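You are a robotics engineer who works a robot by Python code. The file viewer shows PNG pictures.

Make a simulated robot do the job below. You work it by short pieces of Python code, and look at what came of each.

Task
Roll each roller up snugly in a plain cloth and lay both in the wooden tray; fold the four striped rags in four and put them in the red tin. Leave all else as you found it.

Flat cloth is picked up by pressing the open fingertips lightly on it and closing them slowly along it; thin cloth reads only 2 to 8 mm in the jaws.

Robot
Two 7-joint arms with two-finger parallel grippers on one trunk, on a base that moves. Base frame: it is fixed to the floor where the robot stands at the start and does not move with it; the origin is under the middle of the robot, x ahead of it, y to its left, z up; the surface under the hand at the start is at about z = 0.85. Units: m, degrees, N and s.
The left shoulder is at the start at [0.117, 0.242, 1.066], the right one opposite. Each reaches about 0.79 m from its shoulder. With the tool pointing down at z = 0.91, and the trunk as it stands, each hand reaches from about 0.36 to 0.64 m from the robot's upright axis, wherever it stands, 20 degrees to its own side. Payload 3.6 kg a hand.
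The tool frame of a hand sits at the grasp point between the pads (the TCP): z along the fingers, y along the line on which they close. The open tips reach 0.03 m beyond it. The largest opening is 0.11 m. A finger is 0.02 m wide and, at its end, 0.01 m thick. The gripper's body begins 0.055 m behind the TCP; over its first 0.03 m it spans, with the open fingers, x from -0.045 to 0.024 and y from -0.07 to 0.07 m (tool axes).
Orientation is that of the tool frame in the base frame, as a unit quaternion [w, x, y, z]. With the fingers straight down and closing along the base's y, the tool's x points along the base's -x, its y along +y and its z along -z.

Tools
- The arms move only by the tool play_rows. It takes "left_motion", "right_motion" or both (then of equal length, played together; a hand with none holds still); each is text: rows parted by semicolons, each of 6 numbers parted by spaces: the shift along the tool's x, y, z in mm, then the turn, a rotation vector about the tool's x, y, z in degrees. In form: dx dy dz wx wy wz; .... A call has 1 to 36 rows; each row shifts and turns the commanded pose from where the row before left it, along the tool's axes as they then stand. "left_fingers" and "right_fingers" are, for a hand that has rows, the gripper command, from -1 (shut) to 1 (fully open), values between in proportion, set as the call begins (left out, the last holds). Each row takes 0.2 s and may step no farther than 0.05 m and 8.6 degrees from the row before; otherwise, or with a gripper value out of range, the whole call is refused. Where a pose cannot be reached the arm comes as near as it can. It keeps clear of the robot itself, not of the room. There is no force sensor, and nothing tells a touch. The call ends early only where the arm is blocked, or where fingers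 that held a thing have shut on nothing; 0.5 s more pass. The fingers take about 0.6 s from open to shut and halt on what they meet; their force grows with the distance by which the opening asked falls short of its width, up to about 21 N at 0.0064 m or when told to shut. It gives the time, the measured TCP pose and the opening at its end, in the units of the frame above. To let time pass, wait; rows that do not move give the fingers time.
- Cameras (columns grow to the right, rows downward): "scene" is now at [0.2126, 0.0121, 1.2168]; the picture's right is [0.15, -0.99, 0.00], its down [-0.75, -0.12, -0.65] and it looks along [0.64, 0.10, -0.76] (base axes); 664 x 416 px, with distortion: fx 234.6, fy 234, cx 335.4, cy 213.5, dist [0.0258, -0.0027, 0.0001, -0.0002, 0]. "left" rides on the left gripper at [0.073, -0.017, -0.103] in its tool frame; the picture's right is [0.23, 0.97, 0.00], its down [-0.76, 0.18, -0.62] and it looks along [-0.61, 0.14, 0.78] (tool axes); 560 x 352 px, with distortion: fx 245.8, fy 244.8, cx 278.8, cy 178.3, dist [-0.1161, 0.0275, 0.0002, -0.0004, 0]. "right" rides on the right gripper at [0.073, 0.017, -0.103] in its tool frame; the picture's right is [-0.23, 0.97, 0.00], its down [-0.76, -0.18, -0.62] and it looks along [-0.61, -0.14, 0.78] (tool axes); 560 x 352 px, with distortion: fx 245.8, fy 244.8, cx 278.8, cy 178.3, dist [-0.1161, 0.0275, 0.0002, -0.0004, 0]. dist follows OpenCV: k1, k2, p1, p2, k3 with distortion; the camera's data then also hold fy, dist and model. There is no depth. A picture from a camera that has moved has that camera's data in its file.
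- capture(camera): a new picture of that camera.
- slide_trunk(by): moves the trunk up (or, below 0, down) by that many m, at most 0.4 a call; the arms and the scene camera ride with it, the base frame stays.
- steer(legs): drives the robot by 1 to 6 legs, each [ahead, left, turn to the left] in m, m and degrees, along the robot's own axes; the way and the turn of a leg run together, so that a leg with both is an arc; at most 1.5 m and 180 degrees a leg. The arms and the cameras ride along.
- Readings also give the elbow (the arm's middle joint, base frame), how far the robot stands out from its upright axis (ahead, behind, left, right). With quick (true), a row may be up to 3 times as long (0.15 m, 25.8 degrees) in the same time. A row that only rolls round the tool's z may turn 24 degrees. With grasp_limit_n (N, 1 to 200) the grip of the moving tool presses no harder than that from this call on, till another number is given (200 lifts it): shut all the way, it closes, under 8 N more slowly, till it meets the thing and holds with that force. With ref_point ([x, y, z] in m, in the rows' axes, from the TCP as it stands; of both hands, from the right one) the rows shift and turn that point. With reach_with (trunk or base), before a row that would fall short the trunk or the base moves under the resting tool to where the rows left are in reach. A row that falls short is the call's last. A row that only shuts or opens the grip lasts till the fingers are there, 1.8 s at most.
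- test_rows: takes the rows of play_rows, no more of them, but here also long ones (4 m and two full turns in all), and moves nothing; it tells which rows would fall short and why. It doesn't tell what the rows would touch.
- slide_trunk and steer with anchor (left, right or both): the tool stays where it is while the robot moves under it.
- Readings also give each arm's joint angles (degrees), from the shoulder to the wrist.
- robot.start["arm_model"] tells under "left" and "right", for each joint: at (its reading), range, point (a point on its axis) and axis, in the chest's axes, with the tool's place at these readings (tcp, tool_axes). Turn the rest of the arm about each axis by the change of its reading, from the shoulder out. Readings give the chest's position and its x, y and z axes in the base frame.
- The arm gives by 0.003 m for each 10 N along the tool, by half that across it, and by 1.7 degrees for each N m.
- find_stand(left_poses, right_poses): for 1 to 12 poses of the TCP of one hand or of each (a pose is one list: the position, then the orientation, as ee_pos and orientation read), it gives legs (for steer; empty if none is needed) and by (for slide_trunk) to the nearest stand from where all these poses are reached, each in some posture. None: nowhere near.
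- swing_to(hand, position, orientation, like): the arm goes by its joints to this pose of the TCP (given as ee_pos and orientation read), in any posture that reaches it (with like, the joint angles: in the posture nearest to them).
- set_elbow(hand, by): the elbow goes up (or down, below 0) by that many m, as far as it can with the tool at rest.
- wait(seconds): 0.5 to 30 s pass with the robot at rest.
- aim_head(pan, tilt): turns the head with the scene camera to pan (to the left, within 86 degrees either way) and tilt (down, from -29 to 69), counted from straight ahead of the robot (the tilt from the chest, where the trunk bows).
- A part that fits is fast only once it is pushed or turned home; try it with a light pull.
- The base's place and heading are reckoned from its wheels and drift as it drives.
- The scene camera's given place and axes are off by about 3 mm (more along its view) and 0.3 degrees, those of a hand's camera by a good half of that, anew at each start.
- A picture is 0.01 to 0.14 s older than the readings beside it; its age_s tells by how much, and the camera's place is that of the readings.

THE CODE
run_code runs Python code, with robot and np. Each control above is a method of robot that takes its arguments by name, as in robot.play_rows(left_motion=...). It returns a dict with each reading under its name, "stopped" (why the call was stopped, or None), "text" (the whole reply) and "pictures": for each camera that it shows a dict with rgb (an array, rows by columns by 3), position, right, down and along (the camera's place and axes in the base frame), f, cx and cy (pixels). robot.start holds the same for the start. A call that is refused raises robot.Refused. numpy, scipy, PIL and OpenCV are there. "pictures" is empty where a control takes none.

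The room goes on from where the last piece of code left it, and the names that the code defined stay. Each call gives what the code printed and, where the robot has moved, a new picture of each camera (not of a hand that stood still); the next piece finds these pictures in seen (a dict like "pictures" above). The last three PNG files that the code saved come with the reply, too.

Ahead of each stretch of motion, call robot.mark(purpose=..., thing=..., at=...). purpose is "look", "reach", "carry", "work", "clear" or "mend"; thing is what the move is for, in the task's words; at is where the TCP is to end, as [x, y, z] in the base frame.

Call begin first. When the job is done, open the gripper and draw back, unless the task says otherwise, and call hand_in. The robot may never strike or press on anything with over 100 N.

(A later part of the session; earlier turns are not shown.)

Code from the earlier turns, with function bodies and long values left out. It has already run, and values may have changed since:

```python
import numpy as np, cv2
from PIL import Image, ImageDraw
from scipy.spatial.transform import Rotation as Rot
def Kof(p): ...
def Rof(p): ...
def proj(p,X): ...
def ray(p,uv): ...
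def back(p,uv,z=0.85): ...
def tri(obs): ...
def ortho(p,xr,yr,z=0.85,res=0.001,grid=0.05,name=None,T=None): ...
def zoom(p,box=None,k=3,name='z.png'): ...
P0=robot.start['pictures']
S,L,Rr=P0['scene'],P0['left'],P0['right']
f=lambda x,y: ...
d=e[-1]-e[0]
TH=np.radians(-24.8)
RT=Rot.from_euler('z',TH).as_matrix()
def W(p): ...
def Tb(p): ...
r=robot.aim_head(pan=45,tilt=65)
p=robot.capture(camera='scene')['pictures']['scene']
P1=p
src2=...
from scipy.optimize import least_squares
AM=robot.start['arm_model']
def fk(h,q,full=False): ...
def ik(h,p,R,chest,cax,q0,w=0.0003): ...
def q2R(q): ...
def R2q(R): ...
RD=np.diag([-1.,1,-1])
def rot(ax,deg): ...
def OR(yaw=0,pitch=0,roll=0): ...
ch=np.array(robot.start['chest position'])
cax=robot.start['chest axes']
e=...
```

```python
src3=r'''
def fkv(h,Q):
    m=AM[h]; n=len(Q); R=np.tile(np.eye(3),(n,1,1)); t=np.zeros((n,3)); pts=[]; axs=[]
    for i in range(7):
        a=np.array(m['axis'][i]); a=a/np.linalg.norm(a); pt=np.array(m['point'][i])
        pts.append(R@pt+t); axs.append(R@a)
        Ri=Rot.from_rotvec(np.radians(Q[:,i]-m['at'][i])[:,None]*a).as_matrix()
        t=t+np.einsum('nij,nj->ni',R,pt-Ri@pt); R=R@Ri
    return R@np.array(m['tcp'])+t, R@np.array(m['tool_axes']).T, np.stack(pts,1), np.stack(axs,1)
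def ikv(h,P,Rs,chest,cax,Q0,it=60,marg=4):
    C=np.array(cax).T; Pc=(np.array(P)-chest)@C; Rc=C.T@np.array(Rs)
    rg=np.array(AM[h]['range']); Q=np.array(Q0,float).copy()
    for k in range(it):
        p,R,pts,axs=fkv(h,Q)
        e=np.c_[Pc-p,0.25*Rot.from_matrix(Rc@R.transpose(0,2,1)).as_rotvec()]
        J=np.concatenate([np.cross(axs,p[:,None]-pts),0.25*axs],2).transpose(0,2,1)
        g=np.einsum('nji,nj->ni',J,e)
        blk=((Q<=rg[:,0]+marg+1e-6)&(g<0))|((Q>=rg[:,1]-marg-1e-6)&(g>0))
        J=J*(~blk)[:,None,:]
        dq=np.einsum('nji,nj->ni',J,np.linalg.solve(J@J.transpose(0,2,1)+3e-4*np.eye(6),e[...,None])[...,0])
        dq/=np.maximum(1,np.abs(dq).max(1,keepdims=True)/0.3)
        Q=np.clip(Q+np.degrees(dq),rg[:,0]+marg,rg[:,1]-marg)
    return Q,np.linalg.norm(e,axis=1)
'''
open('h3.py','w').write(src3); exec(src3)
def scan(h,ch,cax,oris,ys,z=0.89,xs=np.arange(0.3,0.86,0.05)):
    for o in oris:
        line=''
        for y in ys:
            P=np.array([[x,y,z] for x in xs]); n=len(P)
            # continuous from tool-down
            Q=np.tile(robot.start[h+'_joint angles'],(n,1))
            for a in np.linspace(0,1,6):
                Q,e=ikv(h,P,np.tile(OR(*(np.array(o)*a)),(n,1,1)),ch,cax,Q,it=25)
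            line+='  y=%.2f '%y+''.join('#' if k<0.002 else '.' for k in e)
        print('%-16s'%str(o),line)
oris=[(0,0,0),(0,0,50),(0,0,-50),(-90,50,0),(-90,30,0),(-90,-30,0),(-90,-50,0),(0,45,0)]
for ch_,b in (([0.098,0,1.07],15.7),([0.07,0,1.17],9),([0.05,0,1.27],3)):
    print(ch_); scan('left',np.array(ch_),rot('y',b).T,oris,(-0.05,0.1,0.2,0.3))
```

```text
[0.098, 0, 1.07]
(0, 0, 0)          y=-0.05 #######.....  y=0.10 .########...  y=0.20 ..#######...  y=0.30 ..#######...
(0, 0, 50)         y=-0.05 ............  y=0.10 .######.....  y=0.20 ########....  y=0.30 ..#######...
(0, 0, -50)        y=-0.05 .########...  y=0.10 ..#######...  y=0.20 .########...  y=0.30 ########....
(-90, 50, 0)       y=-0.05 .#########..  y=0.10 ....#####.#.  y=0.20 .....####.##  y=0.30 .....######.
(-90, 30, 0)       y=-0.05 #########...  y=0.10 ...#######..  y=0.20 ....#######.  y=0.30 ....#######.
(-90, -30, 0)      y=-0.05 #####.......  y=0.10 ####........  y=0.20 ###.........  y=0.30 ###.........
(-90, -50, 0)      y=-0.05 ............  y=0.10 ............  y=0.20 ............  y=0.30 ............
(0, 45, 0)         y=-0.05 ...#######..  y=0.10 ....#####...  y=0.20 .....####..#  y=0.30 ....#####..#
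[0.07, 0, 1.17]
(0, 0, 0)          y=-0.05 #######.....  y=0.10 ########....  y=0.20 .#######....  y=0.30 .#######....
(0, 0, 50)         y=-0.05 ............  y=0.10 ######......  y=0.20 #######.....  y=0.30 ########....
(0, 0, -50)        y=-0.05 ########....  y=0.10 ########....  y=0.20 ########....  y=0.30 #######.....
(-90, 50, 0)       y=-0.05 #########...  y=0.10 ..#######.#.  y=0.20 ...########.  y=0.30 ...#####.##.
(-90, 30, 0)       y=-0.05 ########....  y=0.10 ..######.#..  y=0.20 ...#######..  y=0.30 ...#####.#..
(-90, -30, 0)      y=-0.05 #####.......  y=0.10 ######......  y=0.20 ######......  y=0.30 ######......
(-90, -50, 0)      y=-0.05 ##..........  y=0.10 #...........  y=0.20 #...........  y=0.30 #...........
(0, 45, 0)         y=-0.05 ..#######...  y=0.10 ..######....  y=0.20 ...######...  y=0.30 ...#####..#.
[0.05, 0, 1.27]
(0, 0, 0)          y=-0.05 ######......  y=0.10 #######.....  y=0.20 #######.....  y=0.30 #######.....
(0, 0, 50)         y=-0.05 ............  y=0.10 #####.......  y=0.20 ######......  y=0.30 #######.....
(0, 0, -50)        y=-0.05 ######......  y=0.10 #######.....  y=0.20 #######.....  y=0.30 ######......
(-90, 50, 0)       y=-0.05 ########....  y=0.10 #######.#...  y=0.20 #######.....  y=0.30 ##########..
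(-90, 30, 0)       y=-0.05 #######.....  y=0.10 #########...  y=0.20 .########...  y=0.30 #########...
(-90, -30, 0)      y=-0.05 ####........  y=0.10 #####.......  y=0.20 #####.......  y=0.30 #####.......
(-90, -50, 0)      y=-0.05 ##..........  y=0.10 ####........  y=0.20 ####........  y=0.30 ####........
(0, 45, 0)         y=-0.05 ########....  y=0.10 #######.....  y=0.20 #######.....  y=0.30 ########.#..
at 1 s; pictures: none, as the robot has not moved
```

```python
def leg_to(r,uv,head=-24.8):
    x,y,h=r['robot x, y, heading']; tgt=W([uv[0],uv[1],0])[:2]
    d=rot('z',-h)[:2,:2]@(tgt-np.array([x,y])); th=np.radians(head-h)
    if abs(th)>1e-3: d=rot('z',-np.degrees(th)/2)[:2,:2]@d*(th/2)/np.sin(th/2)
    return [float(d[0]),float(d[1]),float(np.degrees(th))]
lg=leg_to(r,(-0.06,0.60)); print(lg)
robot.mark(purpose='reach',thing='rollers',at=W([0.37,0.96,0.975]).tolist())
r=robot.steer(legs=[lg]); print(r['text'])
r=robot.aim_head(pan=12,tilt=42)
p=robot.capture(camera='scene')['pictures']['scene']; zoom(p,name='a.png'); P2=p
print(Tb(r['robot x, y, heading'][:2]+[0]))
ortho(p,(0.15,0.85),(0.2,1.2),res=0.0007,T=W,name='b.png')
```

```text
[0.07250626913324275, 0.6024444163021253, -25.0]
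t: 5.1
left_ee_pos: [0.7379, 0.7028, 0.9752]
left_orientation: [0.002, 0.222, 0.975, 0.002]
left_grip_width: 0.1101
left_joint angles: [153.5, 73.7, -124.3, 121.0, 144.7, -115.5, 82.0]
left_elbow: [0.6091, 0.961, 1.137]
right_ee_pos: [0.5161, 0.3084, 1.0557]
right_orientation: [-0.004, 0.217, 0.976, 0.004]
right_grip_width: 0.1101
right_joint angles: [136.3, 31.5, -87.8, 116.6, -96.2, 115.2, -131.8]
right_elbow: [0.3578, 0.068, 1.2101]
trunk travel left (down, up): [-0.184, 0.579]
robot x, y, heading: [0.201, 0.5689, -25.3]
stands out: [0.48, 0.29, 0.61, 0.44]
chest position: [0.2856, 0.5224, 1.0708]
chest axes: [[0.8703, -0.4114, -0.2708], [0.4274, 0.9041, 0.0002], [0.2447, -0.1159, 0.9626]]
head pan, tilt: [44.9, 65.0]
[-0.0562  0.6004  0.    ]
at 6 s; pictures: scene, right, left, a.png, b.png
```

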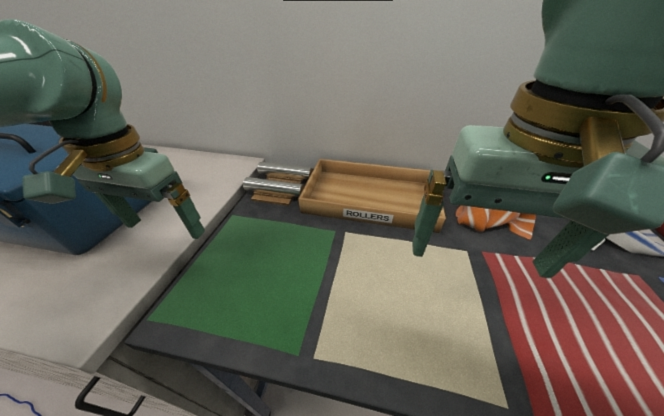

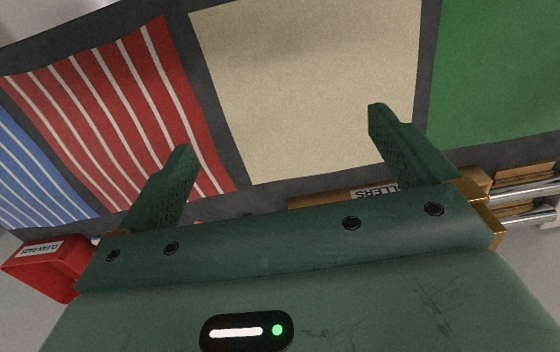

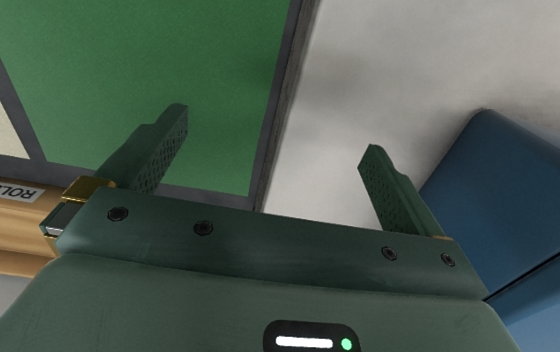

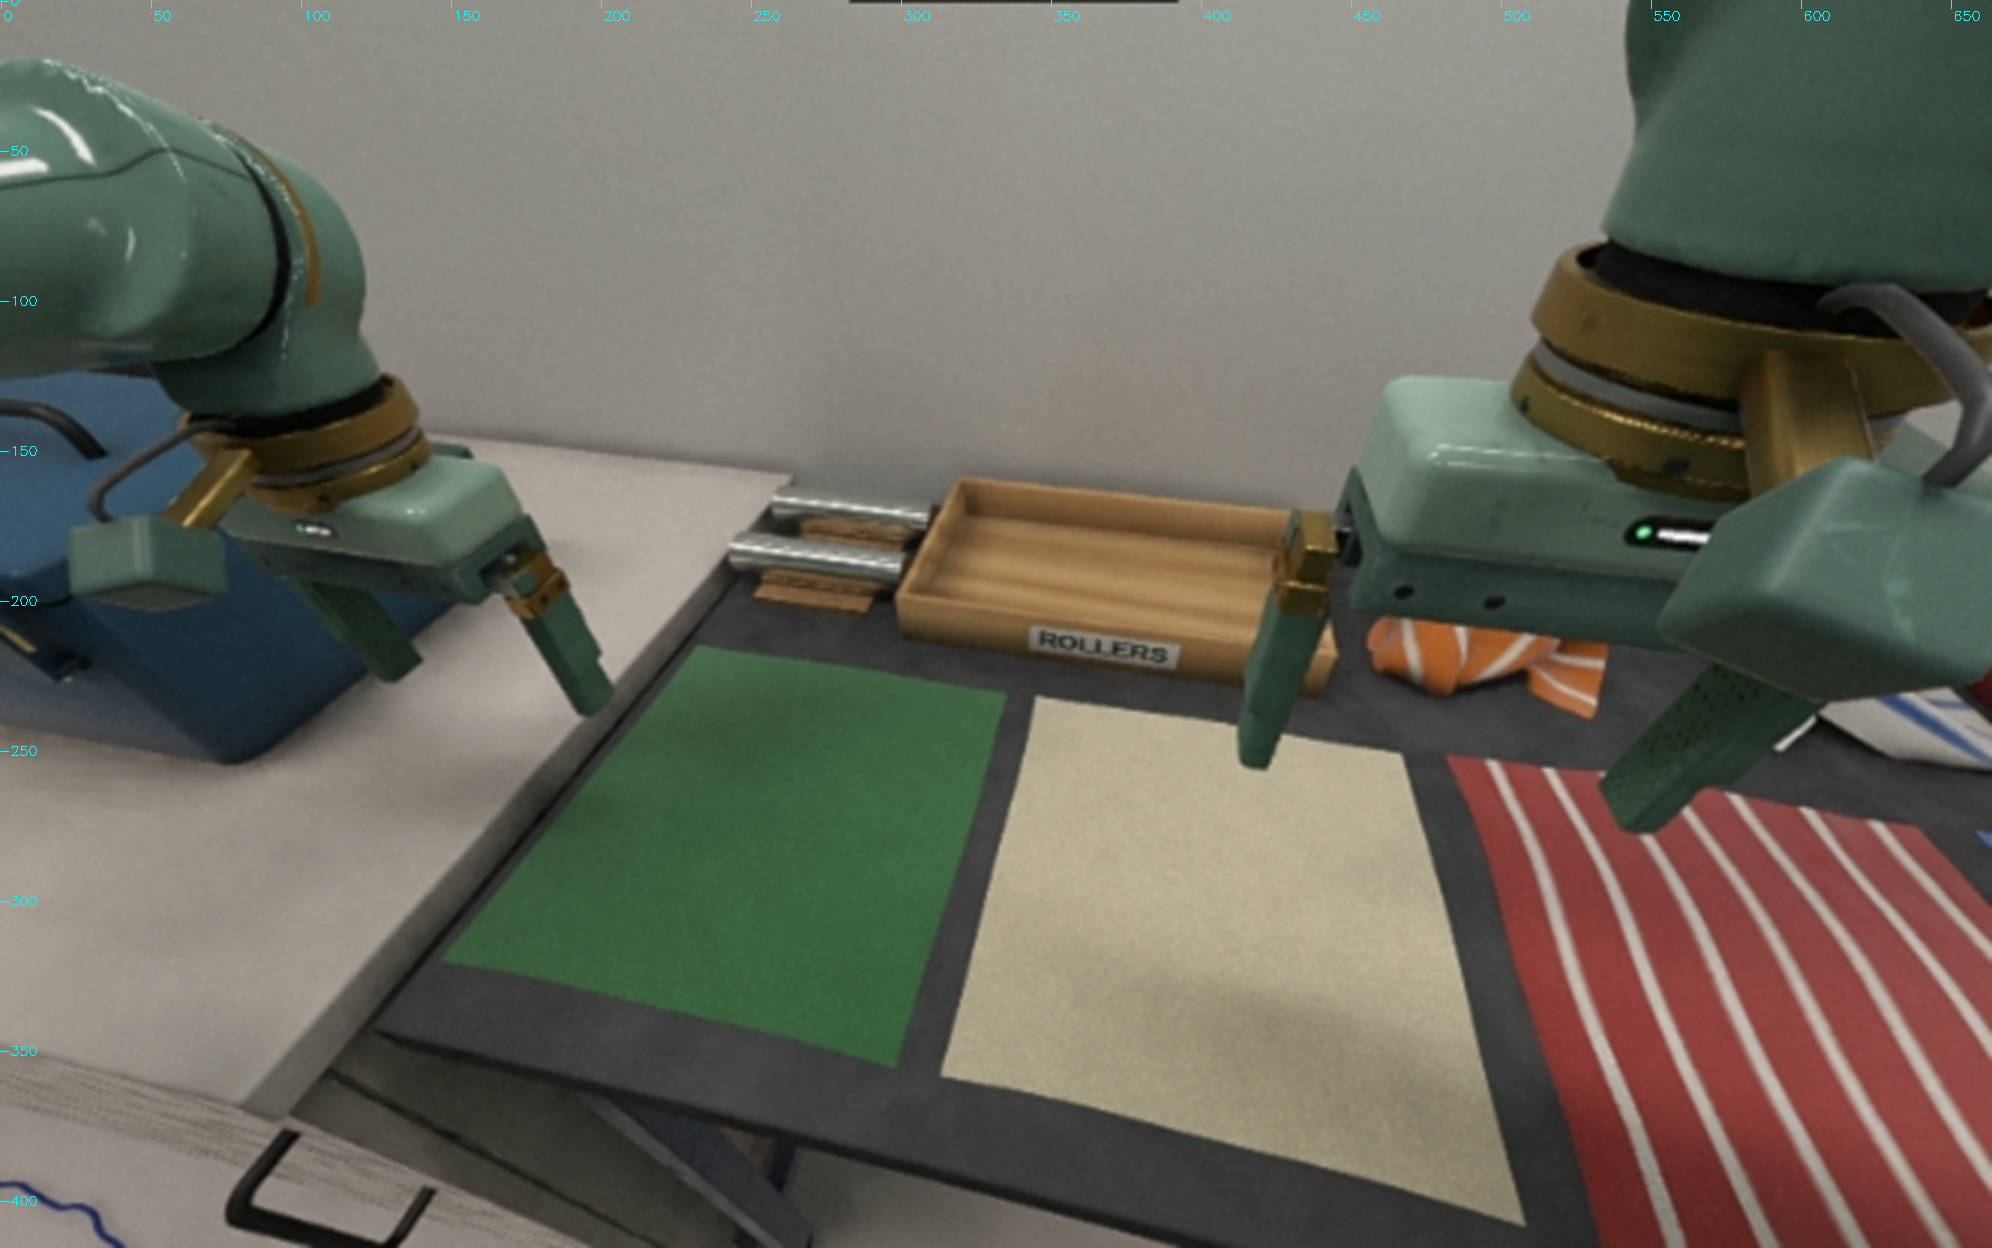

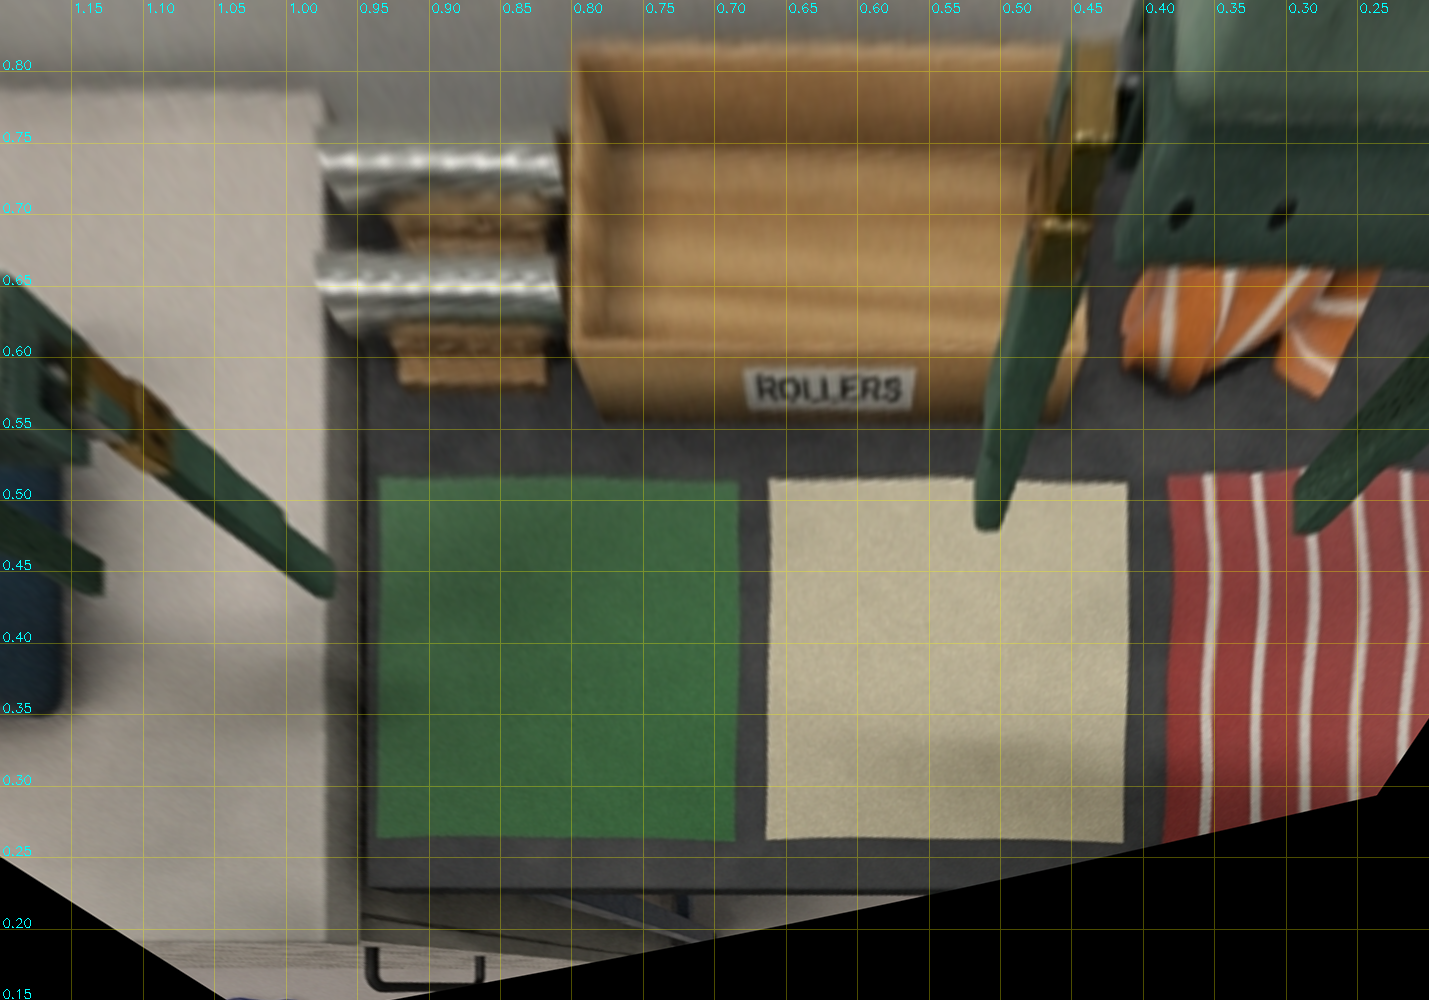

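```python
P2r=seen['right']; P2l=seen['left']
zoom(P2,(230,145,350,220),12,'a.png')
zoom(P2r,(440,140,560,250),10,'b.png')
zoom(P2l,name='c.png')
```

```text
at 6 s; pictures: a.png, b.png, c.png
```

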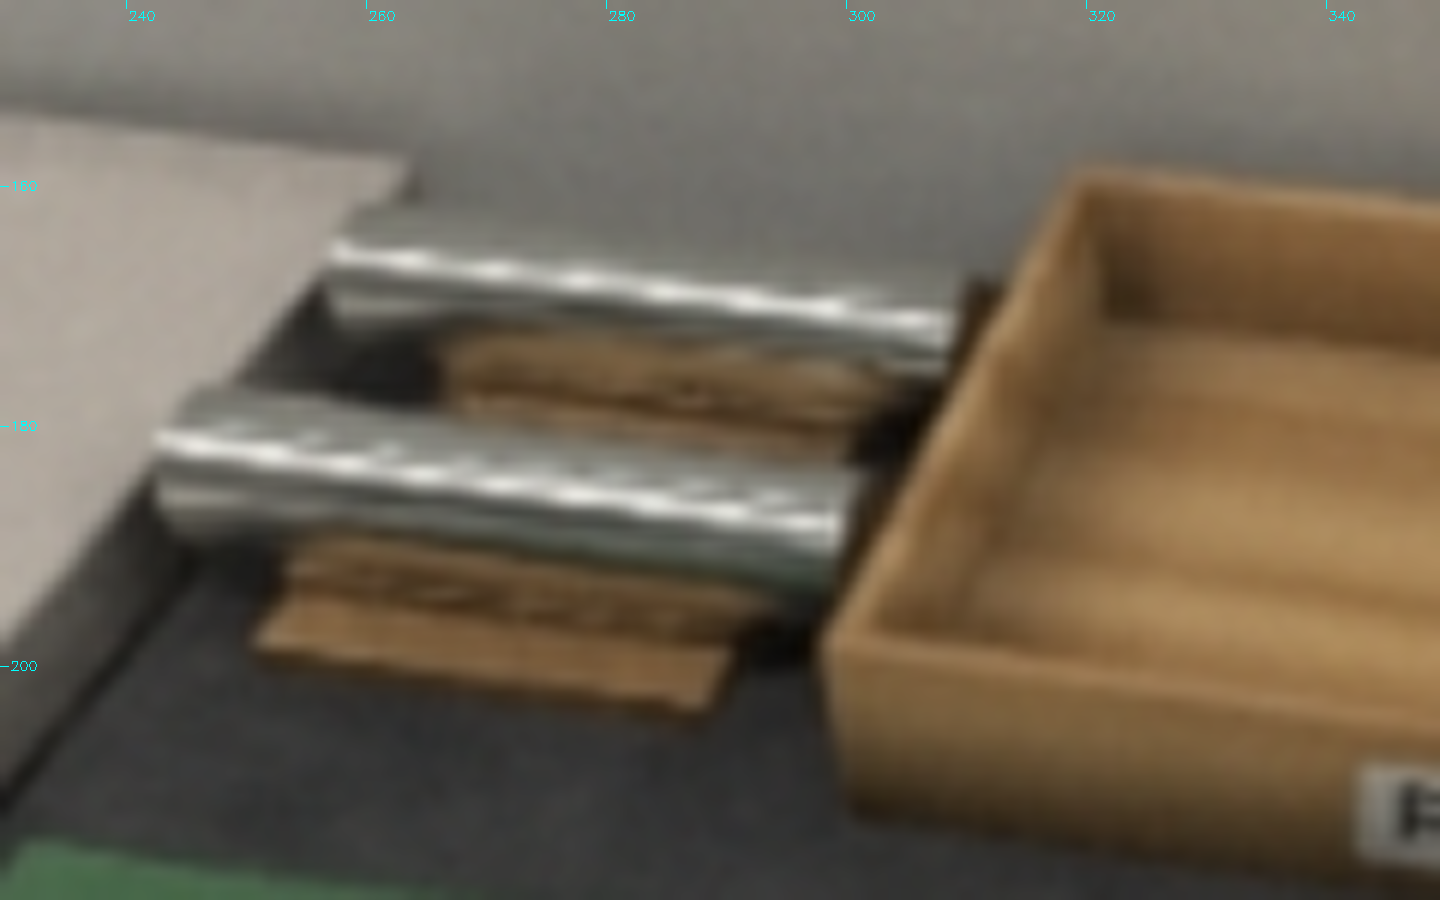

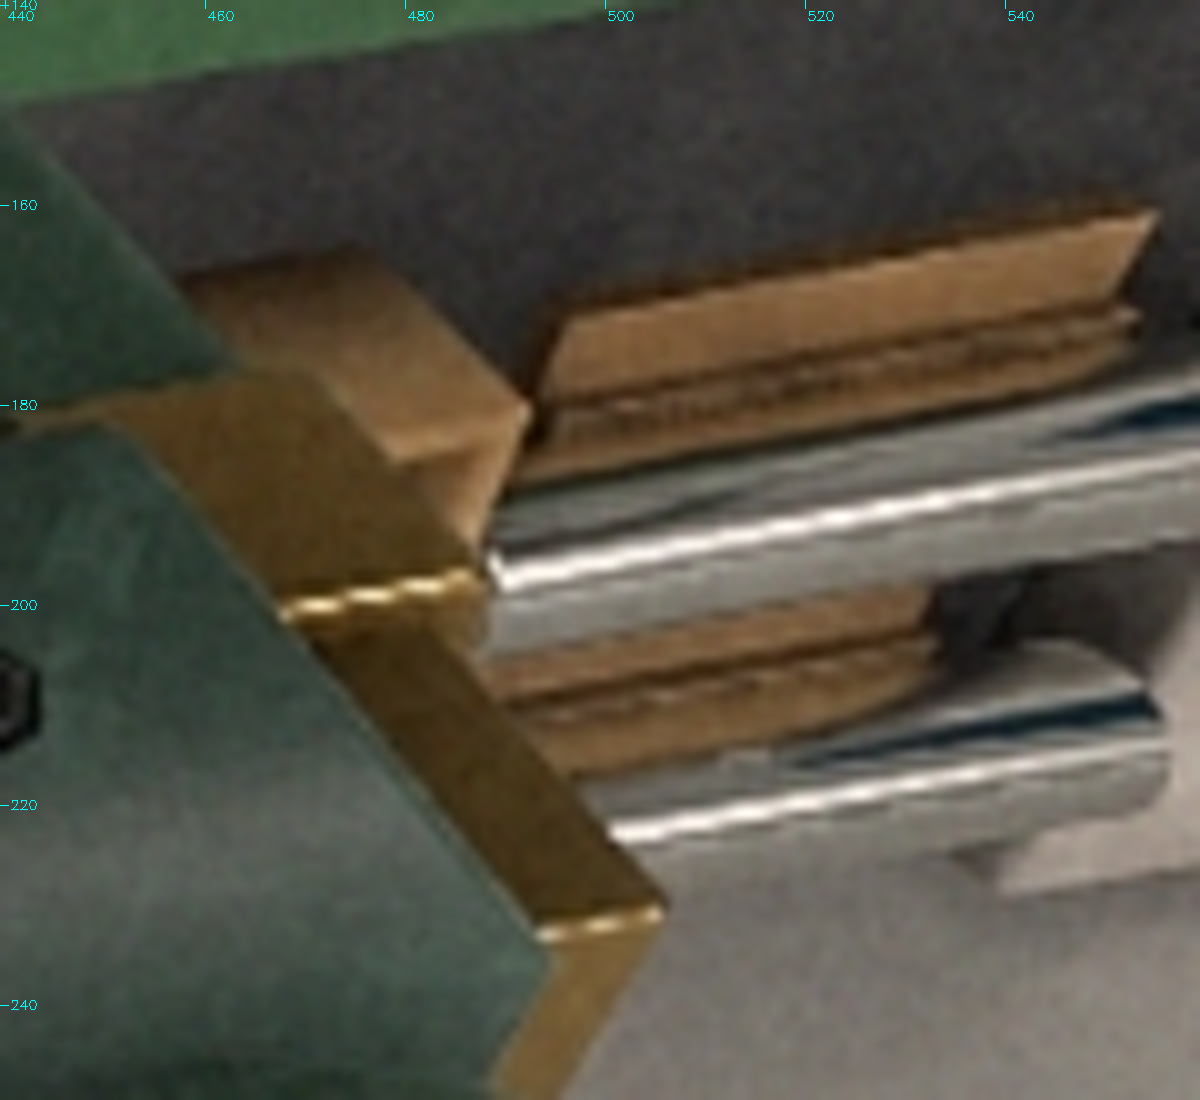

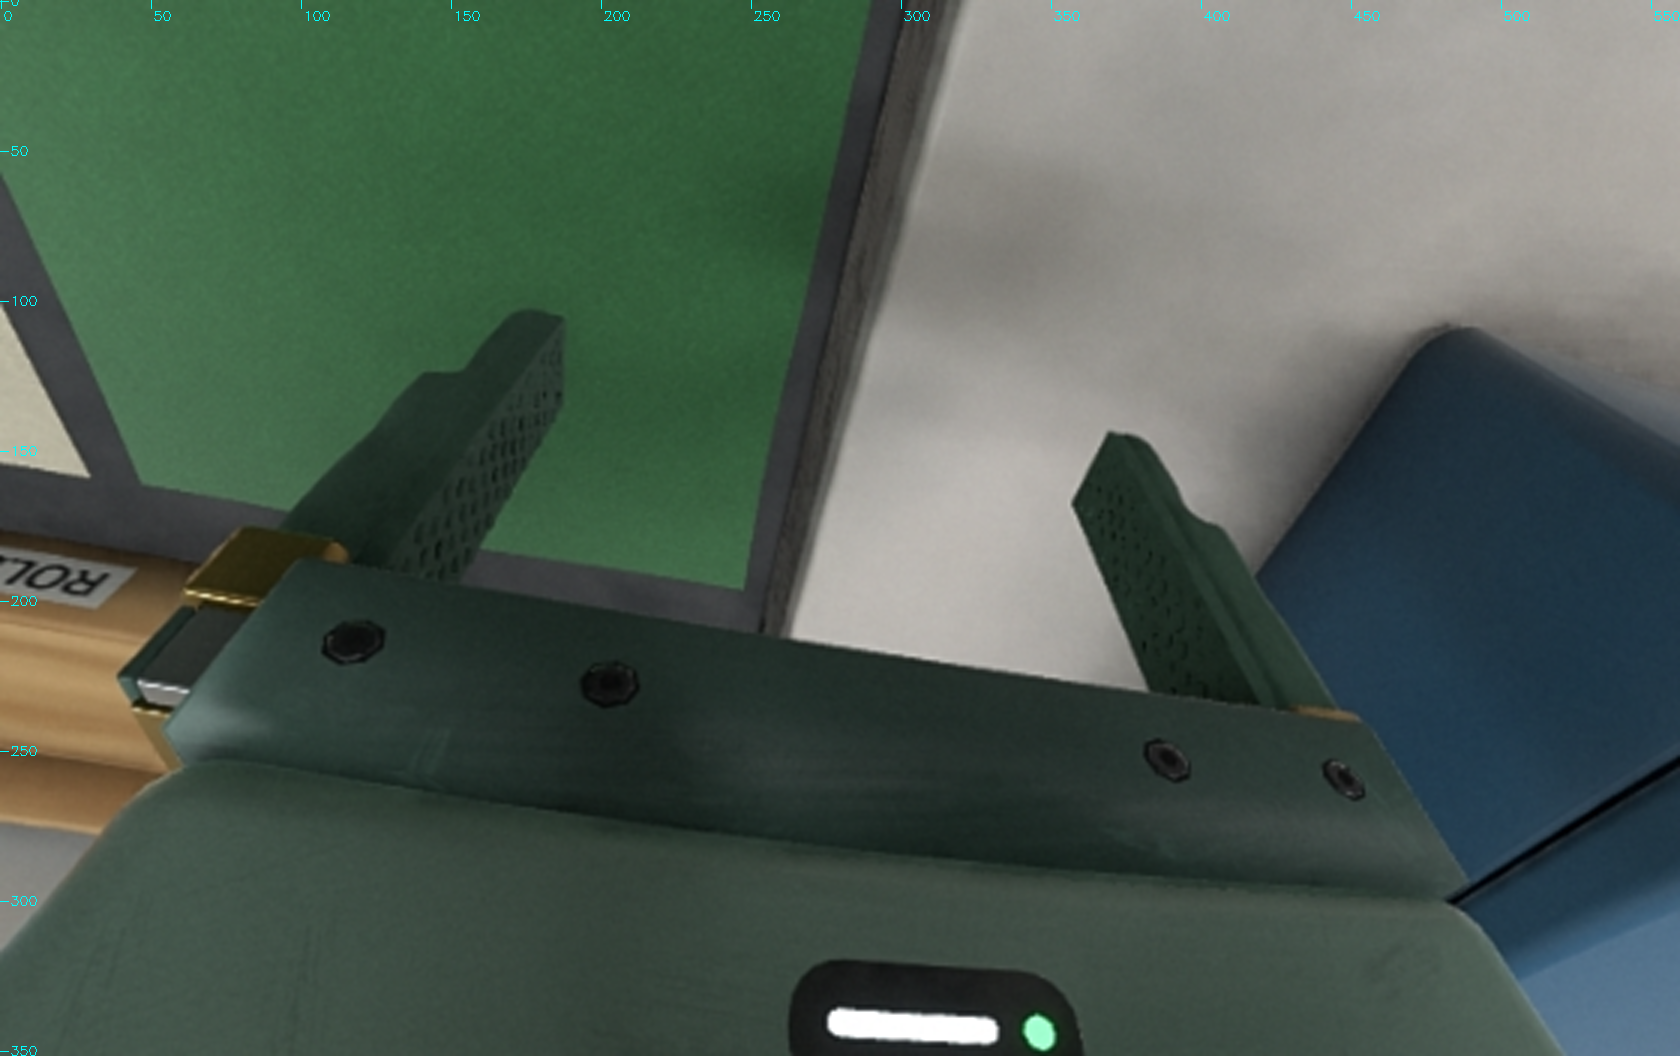

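```python
def zp(x,y,x0,y0,k): return (x0+(x+.5)/k-.5,y0+(y+.5)/k-.5)
a=lambda x,y:zp(x,y,230,145,12); b=lambda x,y:zp(x,y,440,140,10); c=lambda x,y:zp(x,y,170,60,8)
def T3(n,obs):
    X,e=tri(obs); print(n,Tb(X),e); return Tb(X)
T3('green far left',[(P2,f(697,646)),(P2l,f(743,590)),(S,f(524,335))])
T3('green far right',[(P2,f(1006,693)),(P2l,f(141,484)),(S,f(681,412))])
T3('green far left 2',[(P2,f(697,646)),(P2l,f(743,590))])
T3('green far right 2',[(P2,f(1006,693)),(P2l,f(141,484))])
T3('cream far left',[(P2,f(1036,696)),(P2l,f(91,477))])
T3('near roller left end',[(P2,a(200,465)),(S,c(195,262))])
T3('far roller left end',[(P2,a(365,268)),(S,c(362,197)),(P2r,b(1095,735))])
T3('rest corner',[(P2,a(252,647)),(S,c(192,356)),(P2r,b(1160,210))])
T3('tray top near left',[(P2,a(825,640)),(S,c(337,372)),(P2r,b(530,405))])
T3('tray top far left',[(P2,a(1075,168)),(S,c(713,200))])
T3('tray top near right',[(P2,f(1336,655)),(S,c(1018,660))])
print('tray far right',Tb(back(S,[c(1352,410)],0.893)))
T3('toolbox foot',[(P2,f(232,765)),(P2l,f(1460,326))])
for z in (0.87,0.875,0.88):
    print(z,Tb(back(P2,[a(200,465),a(850,540),a(365,268),a(960,325)],z)))
print(Tb(back(P2,[a(500,415),a(490,555),a(650,235),a(640,345)],0.875)))
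print('counter edge',Tb(back(P2,[f(243,1103),f(600,700)],0.872)),Tb(back(P2l,[f(965,0),f(795,640)],0.872)))
```

```text
green far left [0.5184 0.9374 0.8483] [0.0021, 0.0011, 0.0028]
green far right [0.5136 0.6847 0.8494] [0.0006, 0.001, 0.0011]
green far left 2 [0.5197 0.9381 0.845 ] [0.0004, 0.0004]
green far right 2 [0.514  0.6843 0.8482] [0.0005, 0.0005]
cream far left [0.5155 0.662  0.8477] [0.0007, 0.0007]
near roller left end [0.6045 0.9354 0.8802] [0.0006, 0.0006]
far roller left end [0.6849 0.9377 0.879 ] [0.0024, 0.0028, 0.0051]
rest corner [0.5727 0.9156 0.8574] [0.0017, 0.0043, 0.0056]
tray top near left [0.5554 0.7801 0.8931] [0.002, 0.0042, 0.006]
tray top far left [0.7442 0.7781 0.8942] [0.0013, 0.0013]
tray top near right [0.5565 0.4592 0.892 ] [0.0007, 0.0007]
tray far right [[0.746 0.461 0.893]]
toolbox foot [0.339  1.1428 0.8675] [0.0013, 0.0013]
0.87 [[0.6166 0.9445 0.87  ]
 [0.619  0.7964 0.87  ]
 [0.7013 0.9452 0.87  ]
 [0.706  0.7974 0.87  ]]
0.875 [[0.6102 0.9399 0.875 ]
 [0.6126 0.7938 0.875 ]
 [0.6937 0.9405 0.875 ]
 [0.6984 0.7948 0.875 ]]
0.88 [[0.6038 0.9352 0.88  ]
 [0.6062 0.7912 0.88  ]
 [0.6862 0.9358 0.88  ]
 [0.6907 0.7922 0.88  ]]
[[0.6416 0.8843 0.875 ]
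 [0.5923 0.8656 0.875 ]
 [0.7222 0.8798 0.875 ]
 [0.6751 0.8643 0.875 ]]
counter edge [[0.1902 0.9504 0.872 ]
 [0.4304 0.9505 0.872 ]] [[0.2966 0.9616 0.872 ]
 [0.5177 0.9615 0.872 ]]
at 6 s; pictures: none, as the robot has not moved
```

```python
ch=np.array(robot.start['chest position']); cax=robot.start['chest axes']
def scan2(h,ch,cax,oris,xs_,z=0.895,ys=np.arange(-0.3,0.36,0.05)):
    for o in oris:
        line=''
        for x in xs_:
            P=np.array([[x,y,z] for y in ys]); n=len(P)
            Q=np.tile(robot.start[h+'_joint angles'],(n,1))
            for a_ in np.linspace(0,1,8):
                Q,e=ikv(h,P,np.tile(OR(*(np.array(o)*a_)),(n,1,1)),ch,cax,Q,it=20)
            line+='  x=%.2f '%x+''.join('#' if k<0.002 else '.' for k in e)
        print('%-16s'%str(o),line, np.round(Q[7]))
print('y from -0.3 to 0.35')
print('left'); scan2('left',ch,cax,[(90,0,0),(-90,0,0),(90,0,-55),(90,0,-65),(-90,0,-55),(-90,0,-30),(-90,0,30),(-90,0,50),(90,0,30),(90,0,50)],(0.45,0.55))
print('right'); scan2('right',ch,cax,[(90,0,0),(-90,0,0),(-90,0,55),(-90,0,65),(90,0,55),(90,0,30),(90,0,-30),(90,0,-50),(-90,0,-30),(-90,0,-50)],(0.45,0.55))
```

```text
y from -0.3 to 0.35
left
(90, 0, 0)         x=0.45 ......###..###  x=0.55 .....######### [ 139.    5. -135.   87.  152.  -68.  164.]
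(-90, 0, 0)        x=0.45 ...###########  x=0.55 ....########## [ 114.   18.  -97.   87.  130. -103.   11.]
(90, 0, -55)       x=0.45 ##############  x=0.55 .############# [ 111.   40. -109.   98.  154.  -41.  125.]
(90, 0, -65)       x=0.45 #############.  x=0.55 ############## [ 101.   43. -100.   97.  160.  -42.  115.]
(-90, 0, -55)      x=0.45 ##############  x=0.55 .############# [ 85.  40. -73.  98. 129. -62. -30.]
(-90, 0, -30)      x=0.45 .#############  x=0.55 ..############ [101.  33. -85.  96. 123. -79.  -8.]
(-90, 0, 30)       x=0.45 .....#########  x=0.55 ......######## [ 119.   -2. -111.   72.  145. -128.   25.]
(-90, 0, 50)       x=0.45 ........######  x=0.55 .......####### [ 119.  -15. -124.   59.  160. -146.   33.]
(90, 0, 30)        x=0.45 ..............  x=0.55 .............. [ 139.  -13. -143.   74.  160.  -91.  168.]
(90, 0, 50)        x=0.45 ..............  x=0.55 .............. [ 133.  -19. -143.   64.  159. -109.  168.]
right
(90, 0, 0)         x=0.45 ..............  x=0.55 .............. [ 153.   -8. -143.  100.  -81.   29. -168.]
(-90, 0, 0)        x=0.45 ##########....  x=0.55 #########..... [ 112.   -0.  -96.   71. -115.  105.  -53.]
(-90, 0, 55)       x=0.45 #############.  x=0.55 ############.. [  81.   23.  -66.   92. -102.   65.  -52.]
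(-90, 0, 65)       x=0.45 #############.  x=0.55 #############. [ 74.  24. -61.  92. -95.  59. -59.]
(90, 0, 55)        x=0.45 .....####.....  x=0.55 ....####...... [ 133.    9. -143.   92. -131.  -32. -109.]
(90, 0, 30)        x=0.45 ..............  x=0.55 .............. [ 147.    5. -143.  103.  -82.    5. -168.]
(90, 0, -30)       x=0.45 ..............  x=0.55 .............. [ 152.  -19. -140.  106.  -83.   45. -168.]
(90, 0, -50)       x=0.45 ..............  x=0.55 .............. [ 147.  -19. -136.  105.  -92.   67. -168.]
(-90, 0, -30)      x=0.45 ########......  x=0.55 #######....... [ 108.  -19.  -96.   43. -160.  150.  -91.]
(-90, 0, -50)      x=0.45 #######.......  x=0.55 ######........ [ 113.  -19. -109.   54. -160.  159.  -93.]
at 6 s; pictures: none, as the robot has not moved
```

```python
src4=r'''
ST={'r':None}
CMD={}
def upd(r):
    ST['r']=r
    return r
def meas(h,r=None):
    r=r or ST['r']
    return Tb(r[h+'_ee_pos']), RT.T@q2R(r[h+'_orientation'])
def sync(h=None):
    for k in ([h] if h else ['left','right']): CMD[k]=meas(k)
def ang(A,B): return np.degrees(Rot.from_matrix(A.T@B).magnitude())
def slerp(A,B,t): return A@Rot.from_rotvec(Rot.from_matrix(A.T@B).as_rotvec()*t).as_matrix()
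def dense(start,wps,blend=0.35):
    """wps: (pos,R or None,speed). returns poses and cumulative time"""
    P=[np.array(start[0],float)]; Rs=[start[1]]; V=[]
    for w in wps:
        P.append(np.array(w[0],float)); Rs.append(Rs[-1] if w[1] is None else w[1]); V.append(w[2] if len(w)>2 else 0.22)
    n=len(P)-1; out=[]
    def at(i,t): return P[i]+(P[i+1]-P[i])*t, slerp(Rs[i],Rs[i+1],t)
    Ls=[max(np.linalg.norm(P[i+1]-P[i]),1e-4) for i in range(n)]
    cut=[0]+[min(blend*Ls[i],blend*Ls[i+1],0.06) for i in range(n-1)]+[0]
    for i in range(n):
        t0=cut[i]/Ls[i]; t1=1-cut[i+1]/Ls[i]
        for t in np.linspace(t0,t1,25): out.append((*at(i,t),V[i]))
        if i<n-1 and cut[i+1]>0:
            t2=cut[i+1]/Ls[i+1]
            for s in np.linspace(0,1,14)[1:-1]:
                a=at(i,t1+(1-t1)*s); b=at(i+1,t2*s)
                out.append((a[0]+(b[0]-a[0])*s,slerp(a[1],b[1],s),V[i]+(V[i+1]-V[i])*s))
    T=[0]
    for a,b in zip(out,out[1:]):
        T.append(T[-1]+max(np.linalg.norm(b[0]-a[0])/b[2],ang(a[1],b[1])/41.0,1e-7))
    return out,np.array(T)
def sample(out,T,n,lead=0,tail=0):
    m=n-lead-tail; res=[(out[0][0],out[0][1])]*lead
    for k in range(1,m+1):
        t=T[-1]*k/m; i=min(max(np.searchsorted(T,t)-1,0),len(T)-2); s=np.clip((t-T[i])/(T[i+1]-T[i]),0,1)
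        res.append((out[i][0]+(out[i+1][0]-out[i][0])*s,slerp(out[i][1],out[i+1][1],s)))
    return res+[res[-1]]*tail
def torows(start,poses):
    p,R=start; rows=[]
    for q,S_ in poses:
        d=R.T@(q-p)*1000; w=np.degrees(Rot.from_matrix(R.T@S_).as_rotvec())
        rows.append(' '.join('%.2f'%x for x in d)+' '+' '.join('%.3f'%x for x in w)); p,R=q,S_
    return rows
def gcmd(w): return float(np.clip(2*w/0.11-1,-1,1))
def eul(R):
    M=R@RD.T; a=Rot.from_matrix(M).as_euler('XYZ',degrees=True); return np.round([a[2],-a[1],a[0]],1)
def show(r=None):
    r=r or ST['r']
    for h in ('left','right'):
        p,R=meas(h,r); print(h,'uvz',p,'ypr',eul(R),'grip',r[h+'_grip_width'],'err',np.round((p-CMD[h][0])*1000,1),'%.1f'%ang(R,CMD[h][1]),'q',r[h+'_joint angles'],'elb',np.round(Tb(r[h+'_elbow']),2))
    print('t',r['t'],'stopped',r['stopped'],'base',Tb(r['robot x, y, heading'][:2]+[0])[:2],r['robot x, y, heading'][2],'chest',Tb(r['chest position']))
def plan(left=None,right=None,blend=0.35,nmin=1,lead={},tail={},raw=False):
    W_={h:w for h,w in (('left',left),('right',right)) if w is not None}
    if raw: return {h:[(np.array(p,float),R) for p,R in w] for h,w in W_.items()}
    D={h:dense(CMD[h],w,blend) for h,w in W_.items()}
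    n=max([nmin]+[int(np.ceil(T[-1]/0.2-1e-3))+lead.get(h,0)+tail.get(h,0) for h,(o,T) in D.items()])
    return {h:sample(o,T,n,lead.get(h,0),tail.get(h,0)) for h,(o,T) in D.items()}
def test(left=None,right=None,**k):
    Pz=plan(left,right,**k); kw={}
    for h,ps in Pz.items():
        st=max(1,int(np.ceil(len(ps)/36))); ps=ps[::-1][::st][::-1]
        kw[h+'_motion']='; '.join(torows(CMD[h],ps))
    r=robot.test_rows(**kw); print(len(list(Pz.values())[0]),'rows:',r['text'][:900]); return r
def go(left=None,right=None,lg=None,rg=None,blend=0.35,nmin=1,lead={},tail={},raw=False,quiet=False,**extra):
    Pz=plan(left,right,blend,nmin,lead,tail,raw); n=len(list(Pz.values())[0])
    for i in range(0,n,36):
        kw=dict(extra)
        for h,ps in Pz.items():
            kw[h+'_motion']='; '.join(torows(CMD[h],ps[i:i+36]))
            g={'left':lg,'right':rg}[h]
            if g is not None and i==0: kw[h+'_fingers']=gcmd(g)
        r=upd(robot.play_rows(**kw))
        for h,ps in Pz.items(): CMD[h]=ps[i:i+36][-1]
        if r['stopped']:
            print('STOPPED',r['text'][:700]); show(); sync(); raise RuntimeError('stopped')
    if not quiet: show()
    return r
def hold(h): return [(CMD[h][0],CMD[h][1])]
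def mk(purpose,thing,at): robot.mark(purpose=purpose,thing=thing,at=[round(float(x),4) for x in W(at)])
def cap(c): return robot.capture(camera=c)['pictures'][c]
def draw(p,pts,col=(255,0,255)):
    q=dict(p); q['marks']=[(proj(p,W(x))[0],col) for x in pts]; return q
def zoom(p,box=None,k=3,name='z.png'):
    a=p['rgb']
    if box is None: box=(0,0,a.shape[1],a.shape[0])
    x0,y0,x1,y1=box
    im=cv2.resize(a[y0:y1,x0:x1],None,fx=k,fy=k,interpolation=cv2.INTER_CUBIC)
    st=20 if (x1-x0)<350 else 50
    for x in range(-(-x0//st)*st,x1,st):
        c=int((x-x0+.5)*k); cv2.line(im,(c,0),(c,8),(0,255,255),1); cv2.putText(im,str(x),(c+2,20),0,0.45,(0,255,255),1)
    for y in range(-(-y0//st)*st,y1,st):
        c=int((y-y0+.5)*k); cv2.line(im,(0,c),(8,c),(0,255,255),1); cv2.putText(im,str(y),(10,c+4),0,0.45,(0,255,255),1)
    for uv,col in p.get('marks',[]):
        cv2.circle(im,(int((uv[0]-x0+.5)*k),int((uv[1]-y0+.5)*k)),2,col,-1)
    Image.fromarray(im).save(name)
def cyl(c,ax,r,L,n=24):
    ax=np.array(ax,float); ax/=np.linalg.norm(ax); e1=np.cross(ax,[0,0,1.]); e1/=np.linalg.norm(e1); e2=np.cross(ax,e1)
    return [np.array(c)+ax*s+r*(np.cos(t)*e1+np.sin(t)*e2) for s in (-L/2,0,L/2) for t in np.linspace(0,2*np.pi,n,endpoint=False)]
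'''
open('h4.py','w').write(src4); exec(src4)
upd(r); sync(); show()
Lw=[([0.605,0.865,0.955],OR(-90,0,0))]
Rw=[([0.40,0.33,1.0],OR(-90,0,0))]
test(left=Lw+[([0.609,0.865,0.897],None)],right=Rw)
test(left=[([0.66,0.865,0.955],OR(-90,20,0)),([0.684,0.865,0.897],None)]);
```

```text
left uvz [0.3749 0.9475 0.975 ] ypr [-0.9  0.2  0.2] grip 0.1101 err [0. 0. 0.] 0.0 q [153.5, 73.7, -124.3, 121.0, 144.7, -115.5, 82.0] elb [0.15 1.13 1.14]
right uvz [0.3392 0.4966 1.0557] ypr [-0.3 -0.5  0.2] grip 0.1101 err [0. 0. 0.] 0.0 q [136.3, 31.5, -87.8, 116.6, -96.2, 115.2, -131.8] elb [0.3  0.21 1.21]
t 6.5 stopped None base [-0.0562  0.6004] -25.3 chest [0.0401 0.594  1.0708]
12 rows: every row is in reach
13 rows: every row is in reach
at 6 s; pictures: scene
```

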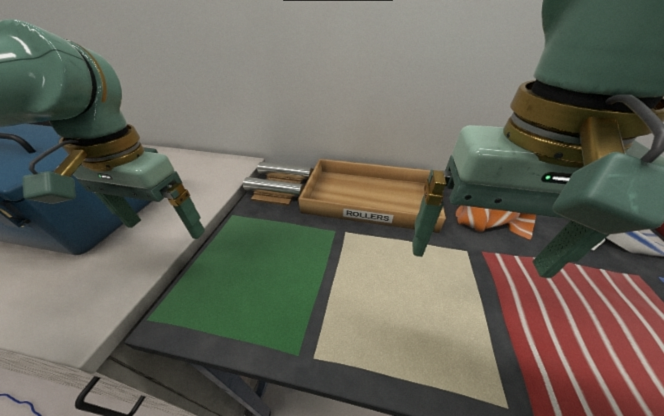

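```python
mk('reach','near roller',[0.609,0.865,0.897])
go(left=[([0.607,0.865,0.95],OR(-90,0,0))],right=[([0.39,0.33,0.98],OR(-90,0,0))],lg=0.06,rg=0.04)
pl=cap('left'); ps=cap('scene')
zoom(draw(pl,cyl([0.609,0.865,0.877],[0,1,0],0.015,0.145)+cyl([0.691,0.865,0.877],[0,1,0],0.015,0.145)),name='a.png')
zoom(ps,name='b.png')
```

```text
left uvz [0.6075 0.8651 0.9499] ypr [-89.9  -0.2   0.1] grip 0.0598 err [ 0.5  0.1 -0.1] 0.3 q [115.1, 31.4, -93.9, 58.2, 135.7, -117.2, -23.1] elb [0.34 0.97 1.11]
right uvz [0.3905 0.3297 0.9804] ypr [-90.   -0.1  -0.2] grip 0.04 err [ 0.5 -0.3  0.4] 0.2 q [128.4, 59.6, -96.6, 120.1, -113.2, 117.9, -69.5] elb [0.22 0.1  1.13]
t 9.7 stopped None base [-0.0562  0.6004] -25.3 chest [0.0394 0.5939 1.0718]
at 10 s; pictures: scene, right, left, a.png, b.png
```

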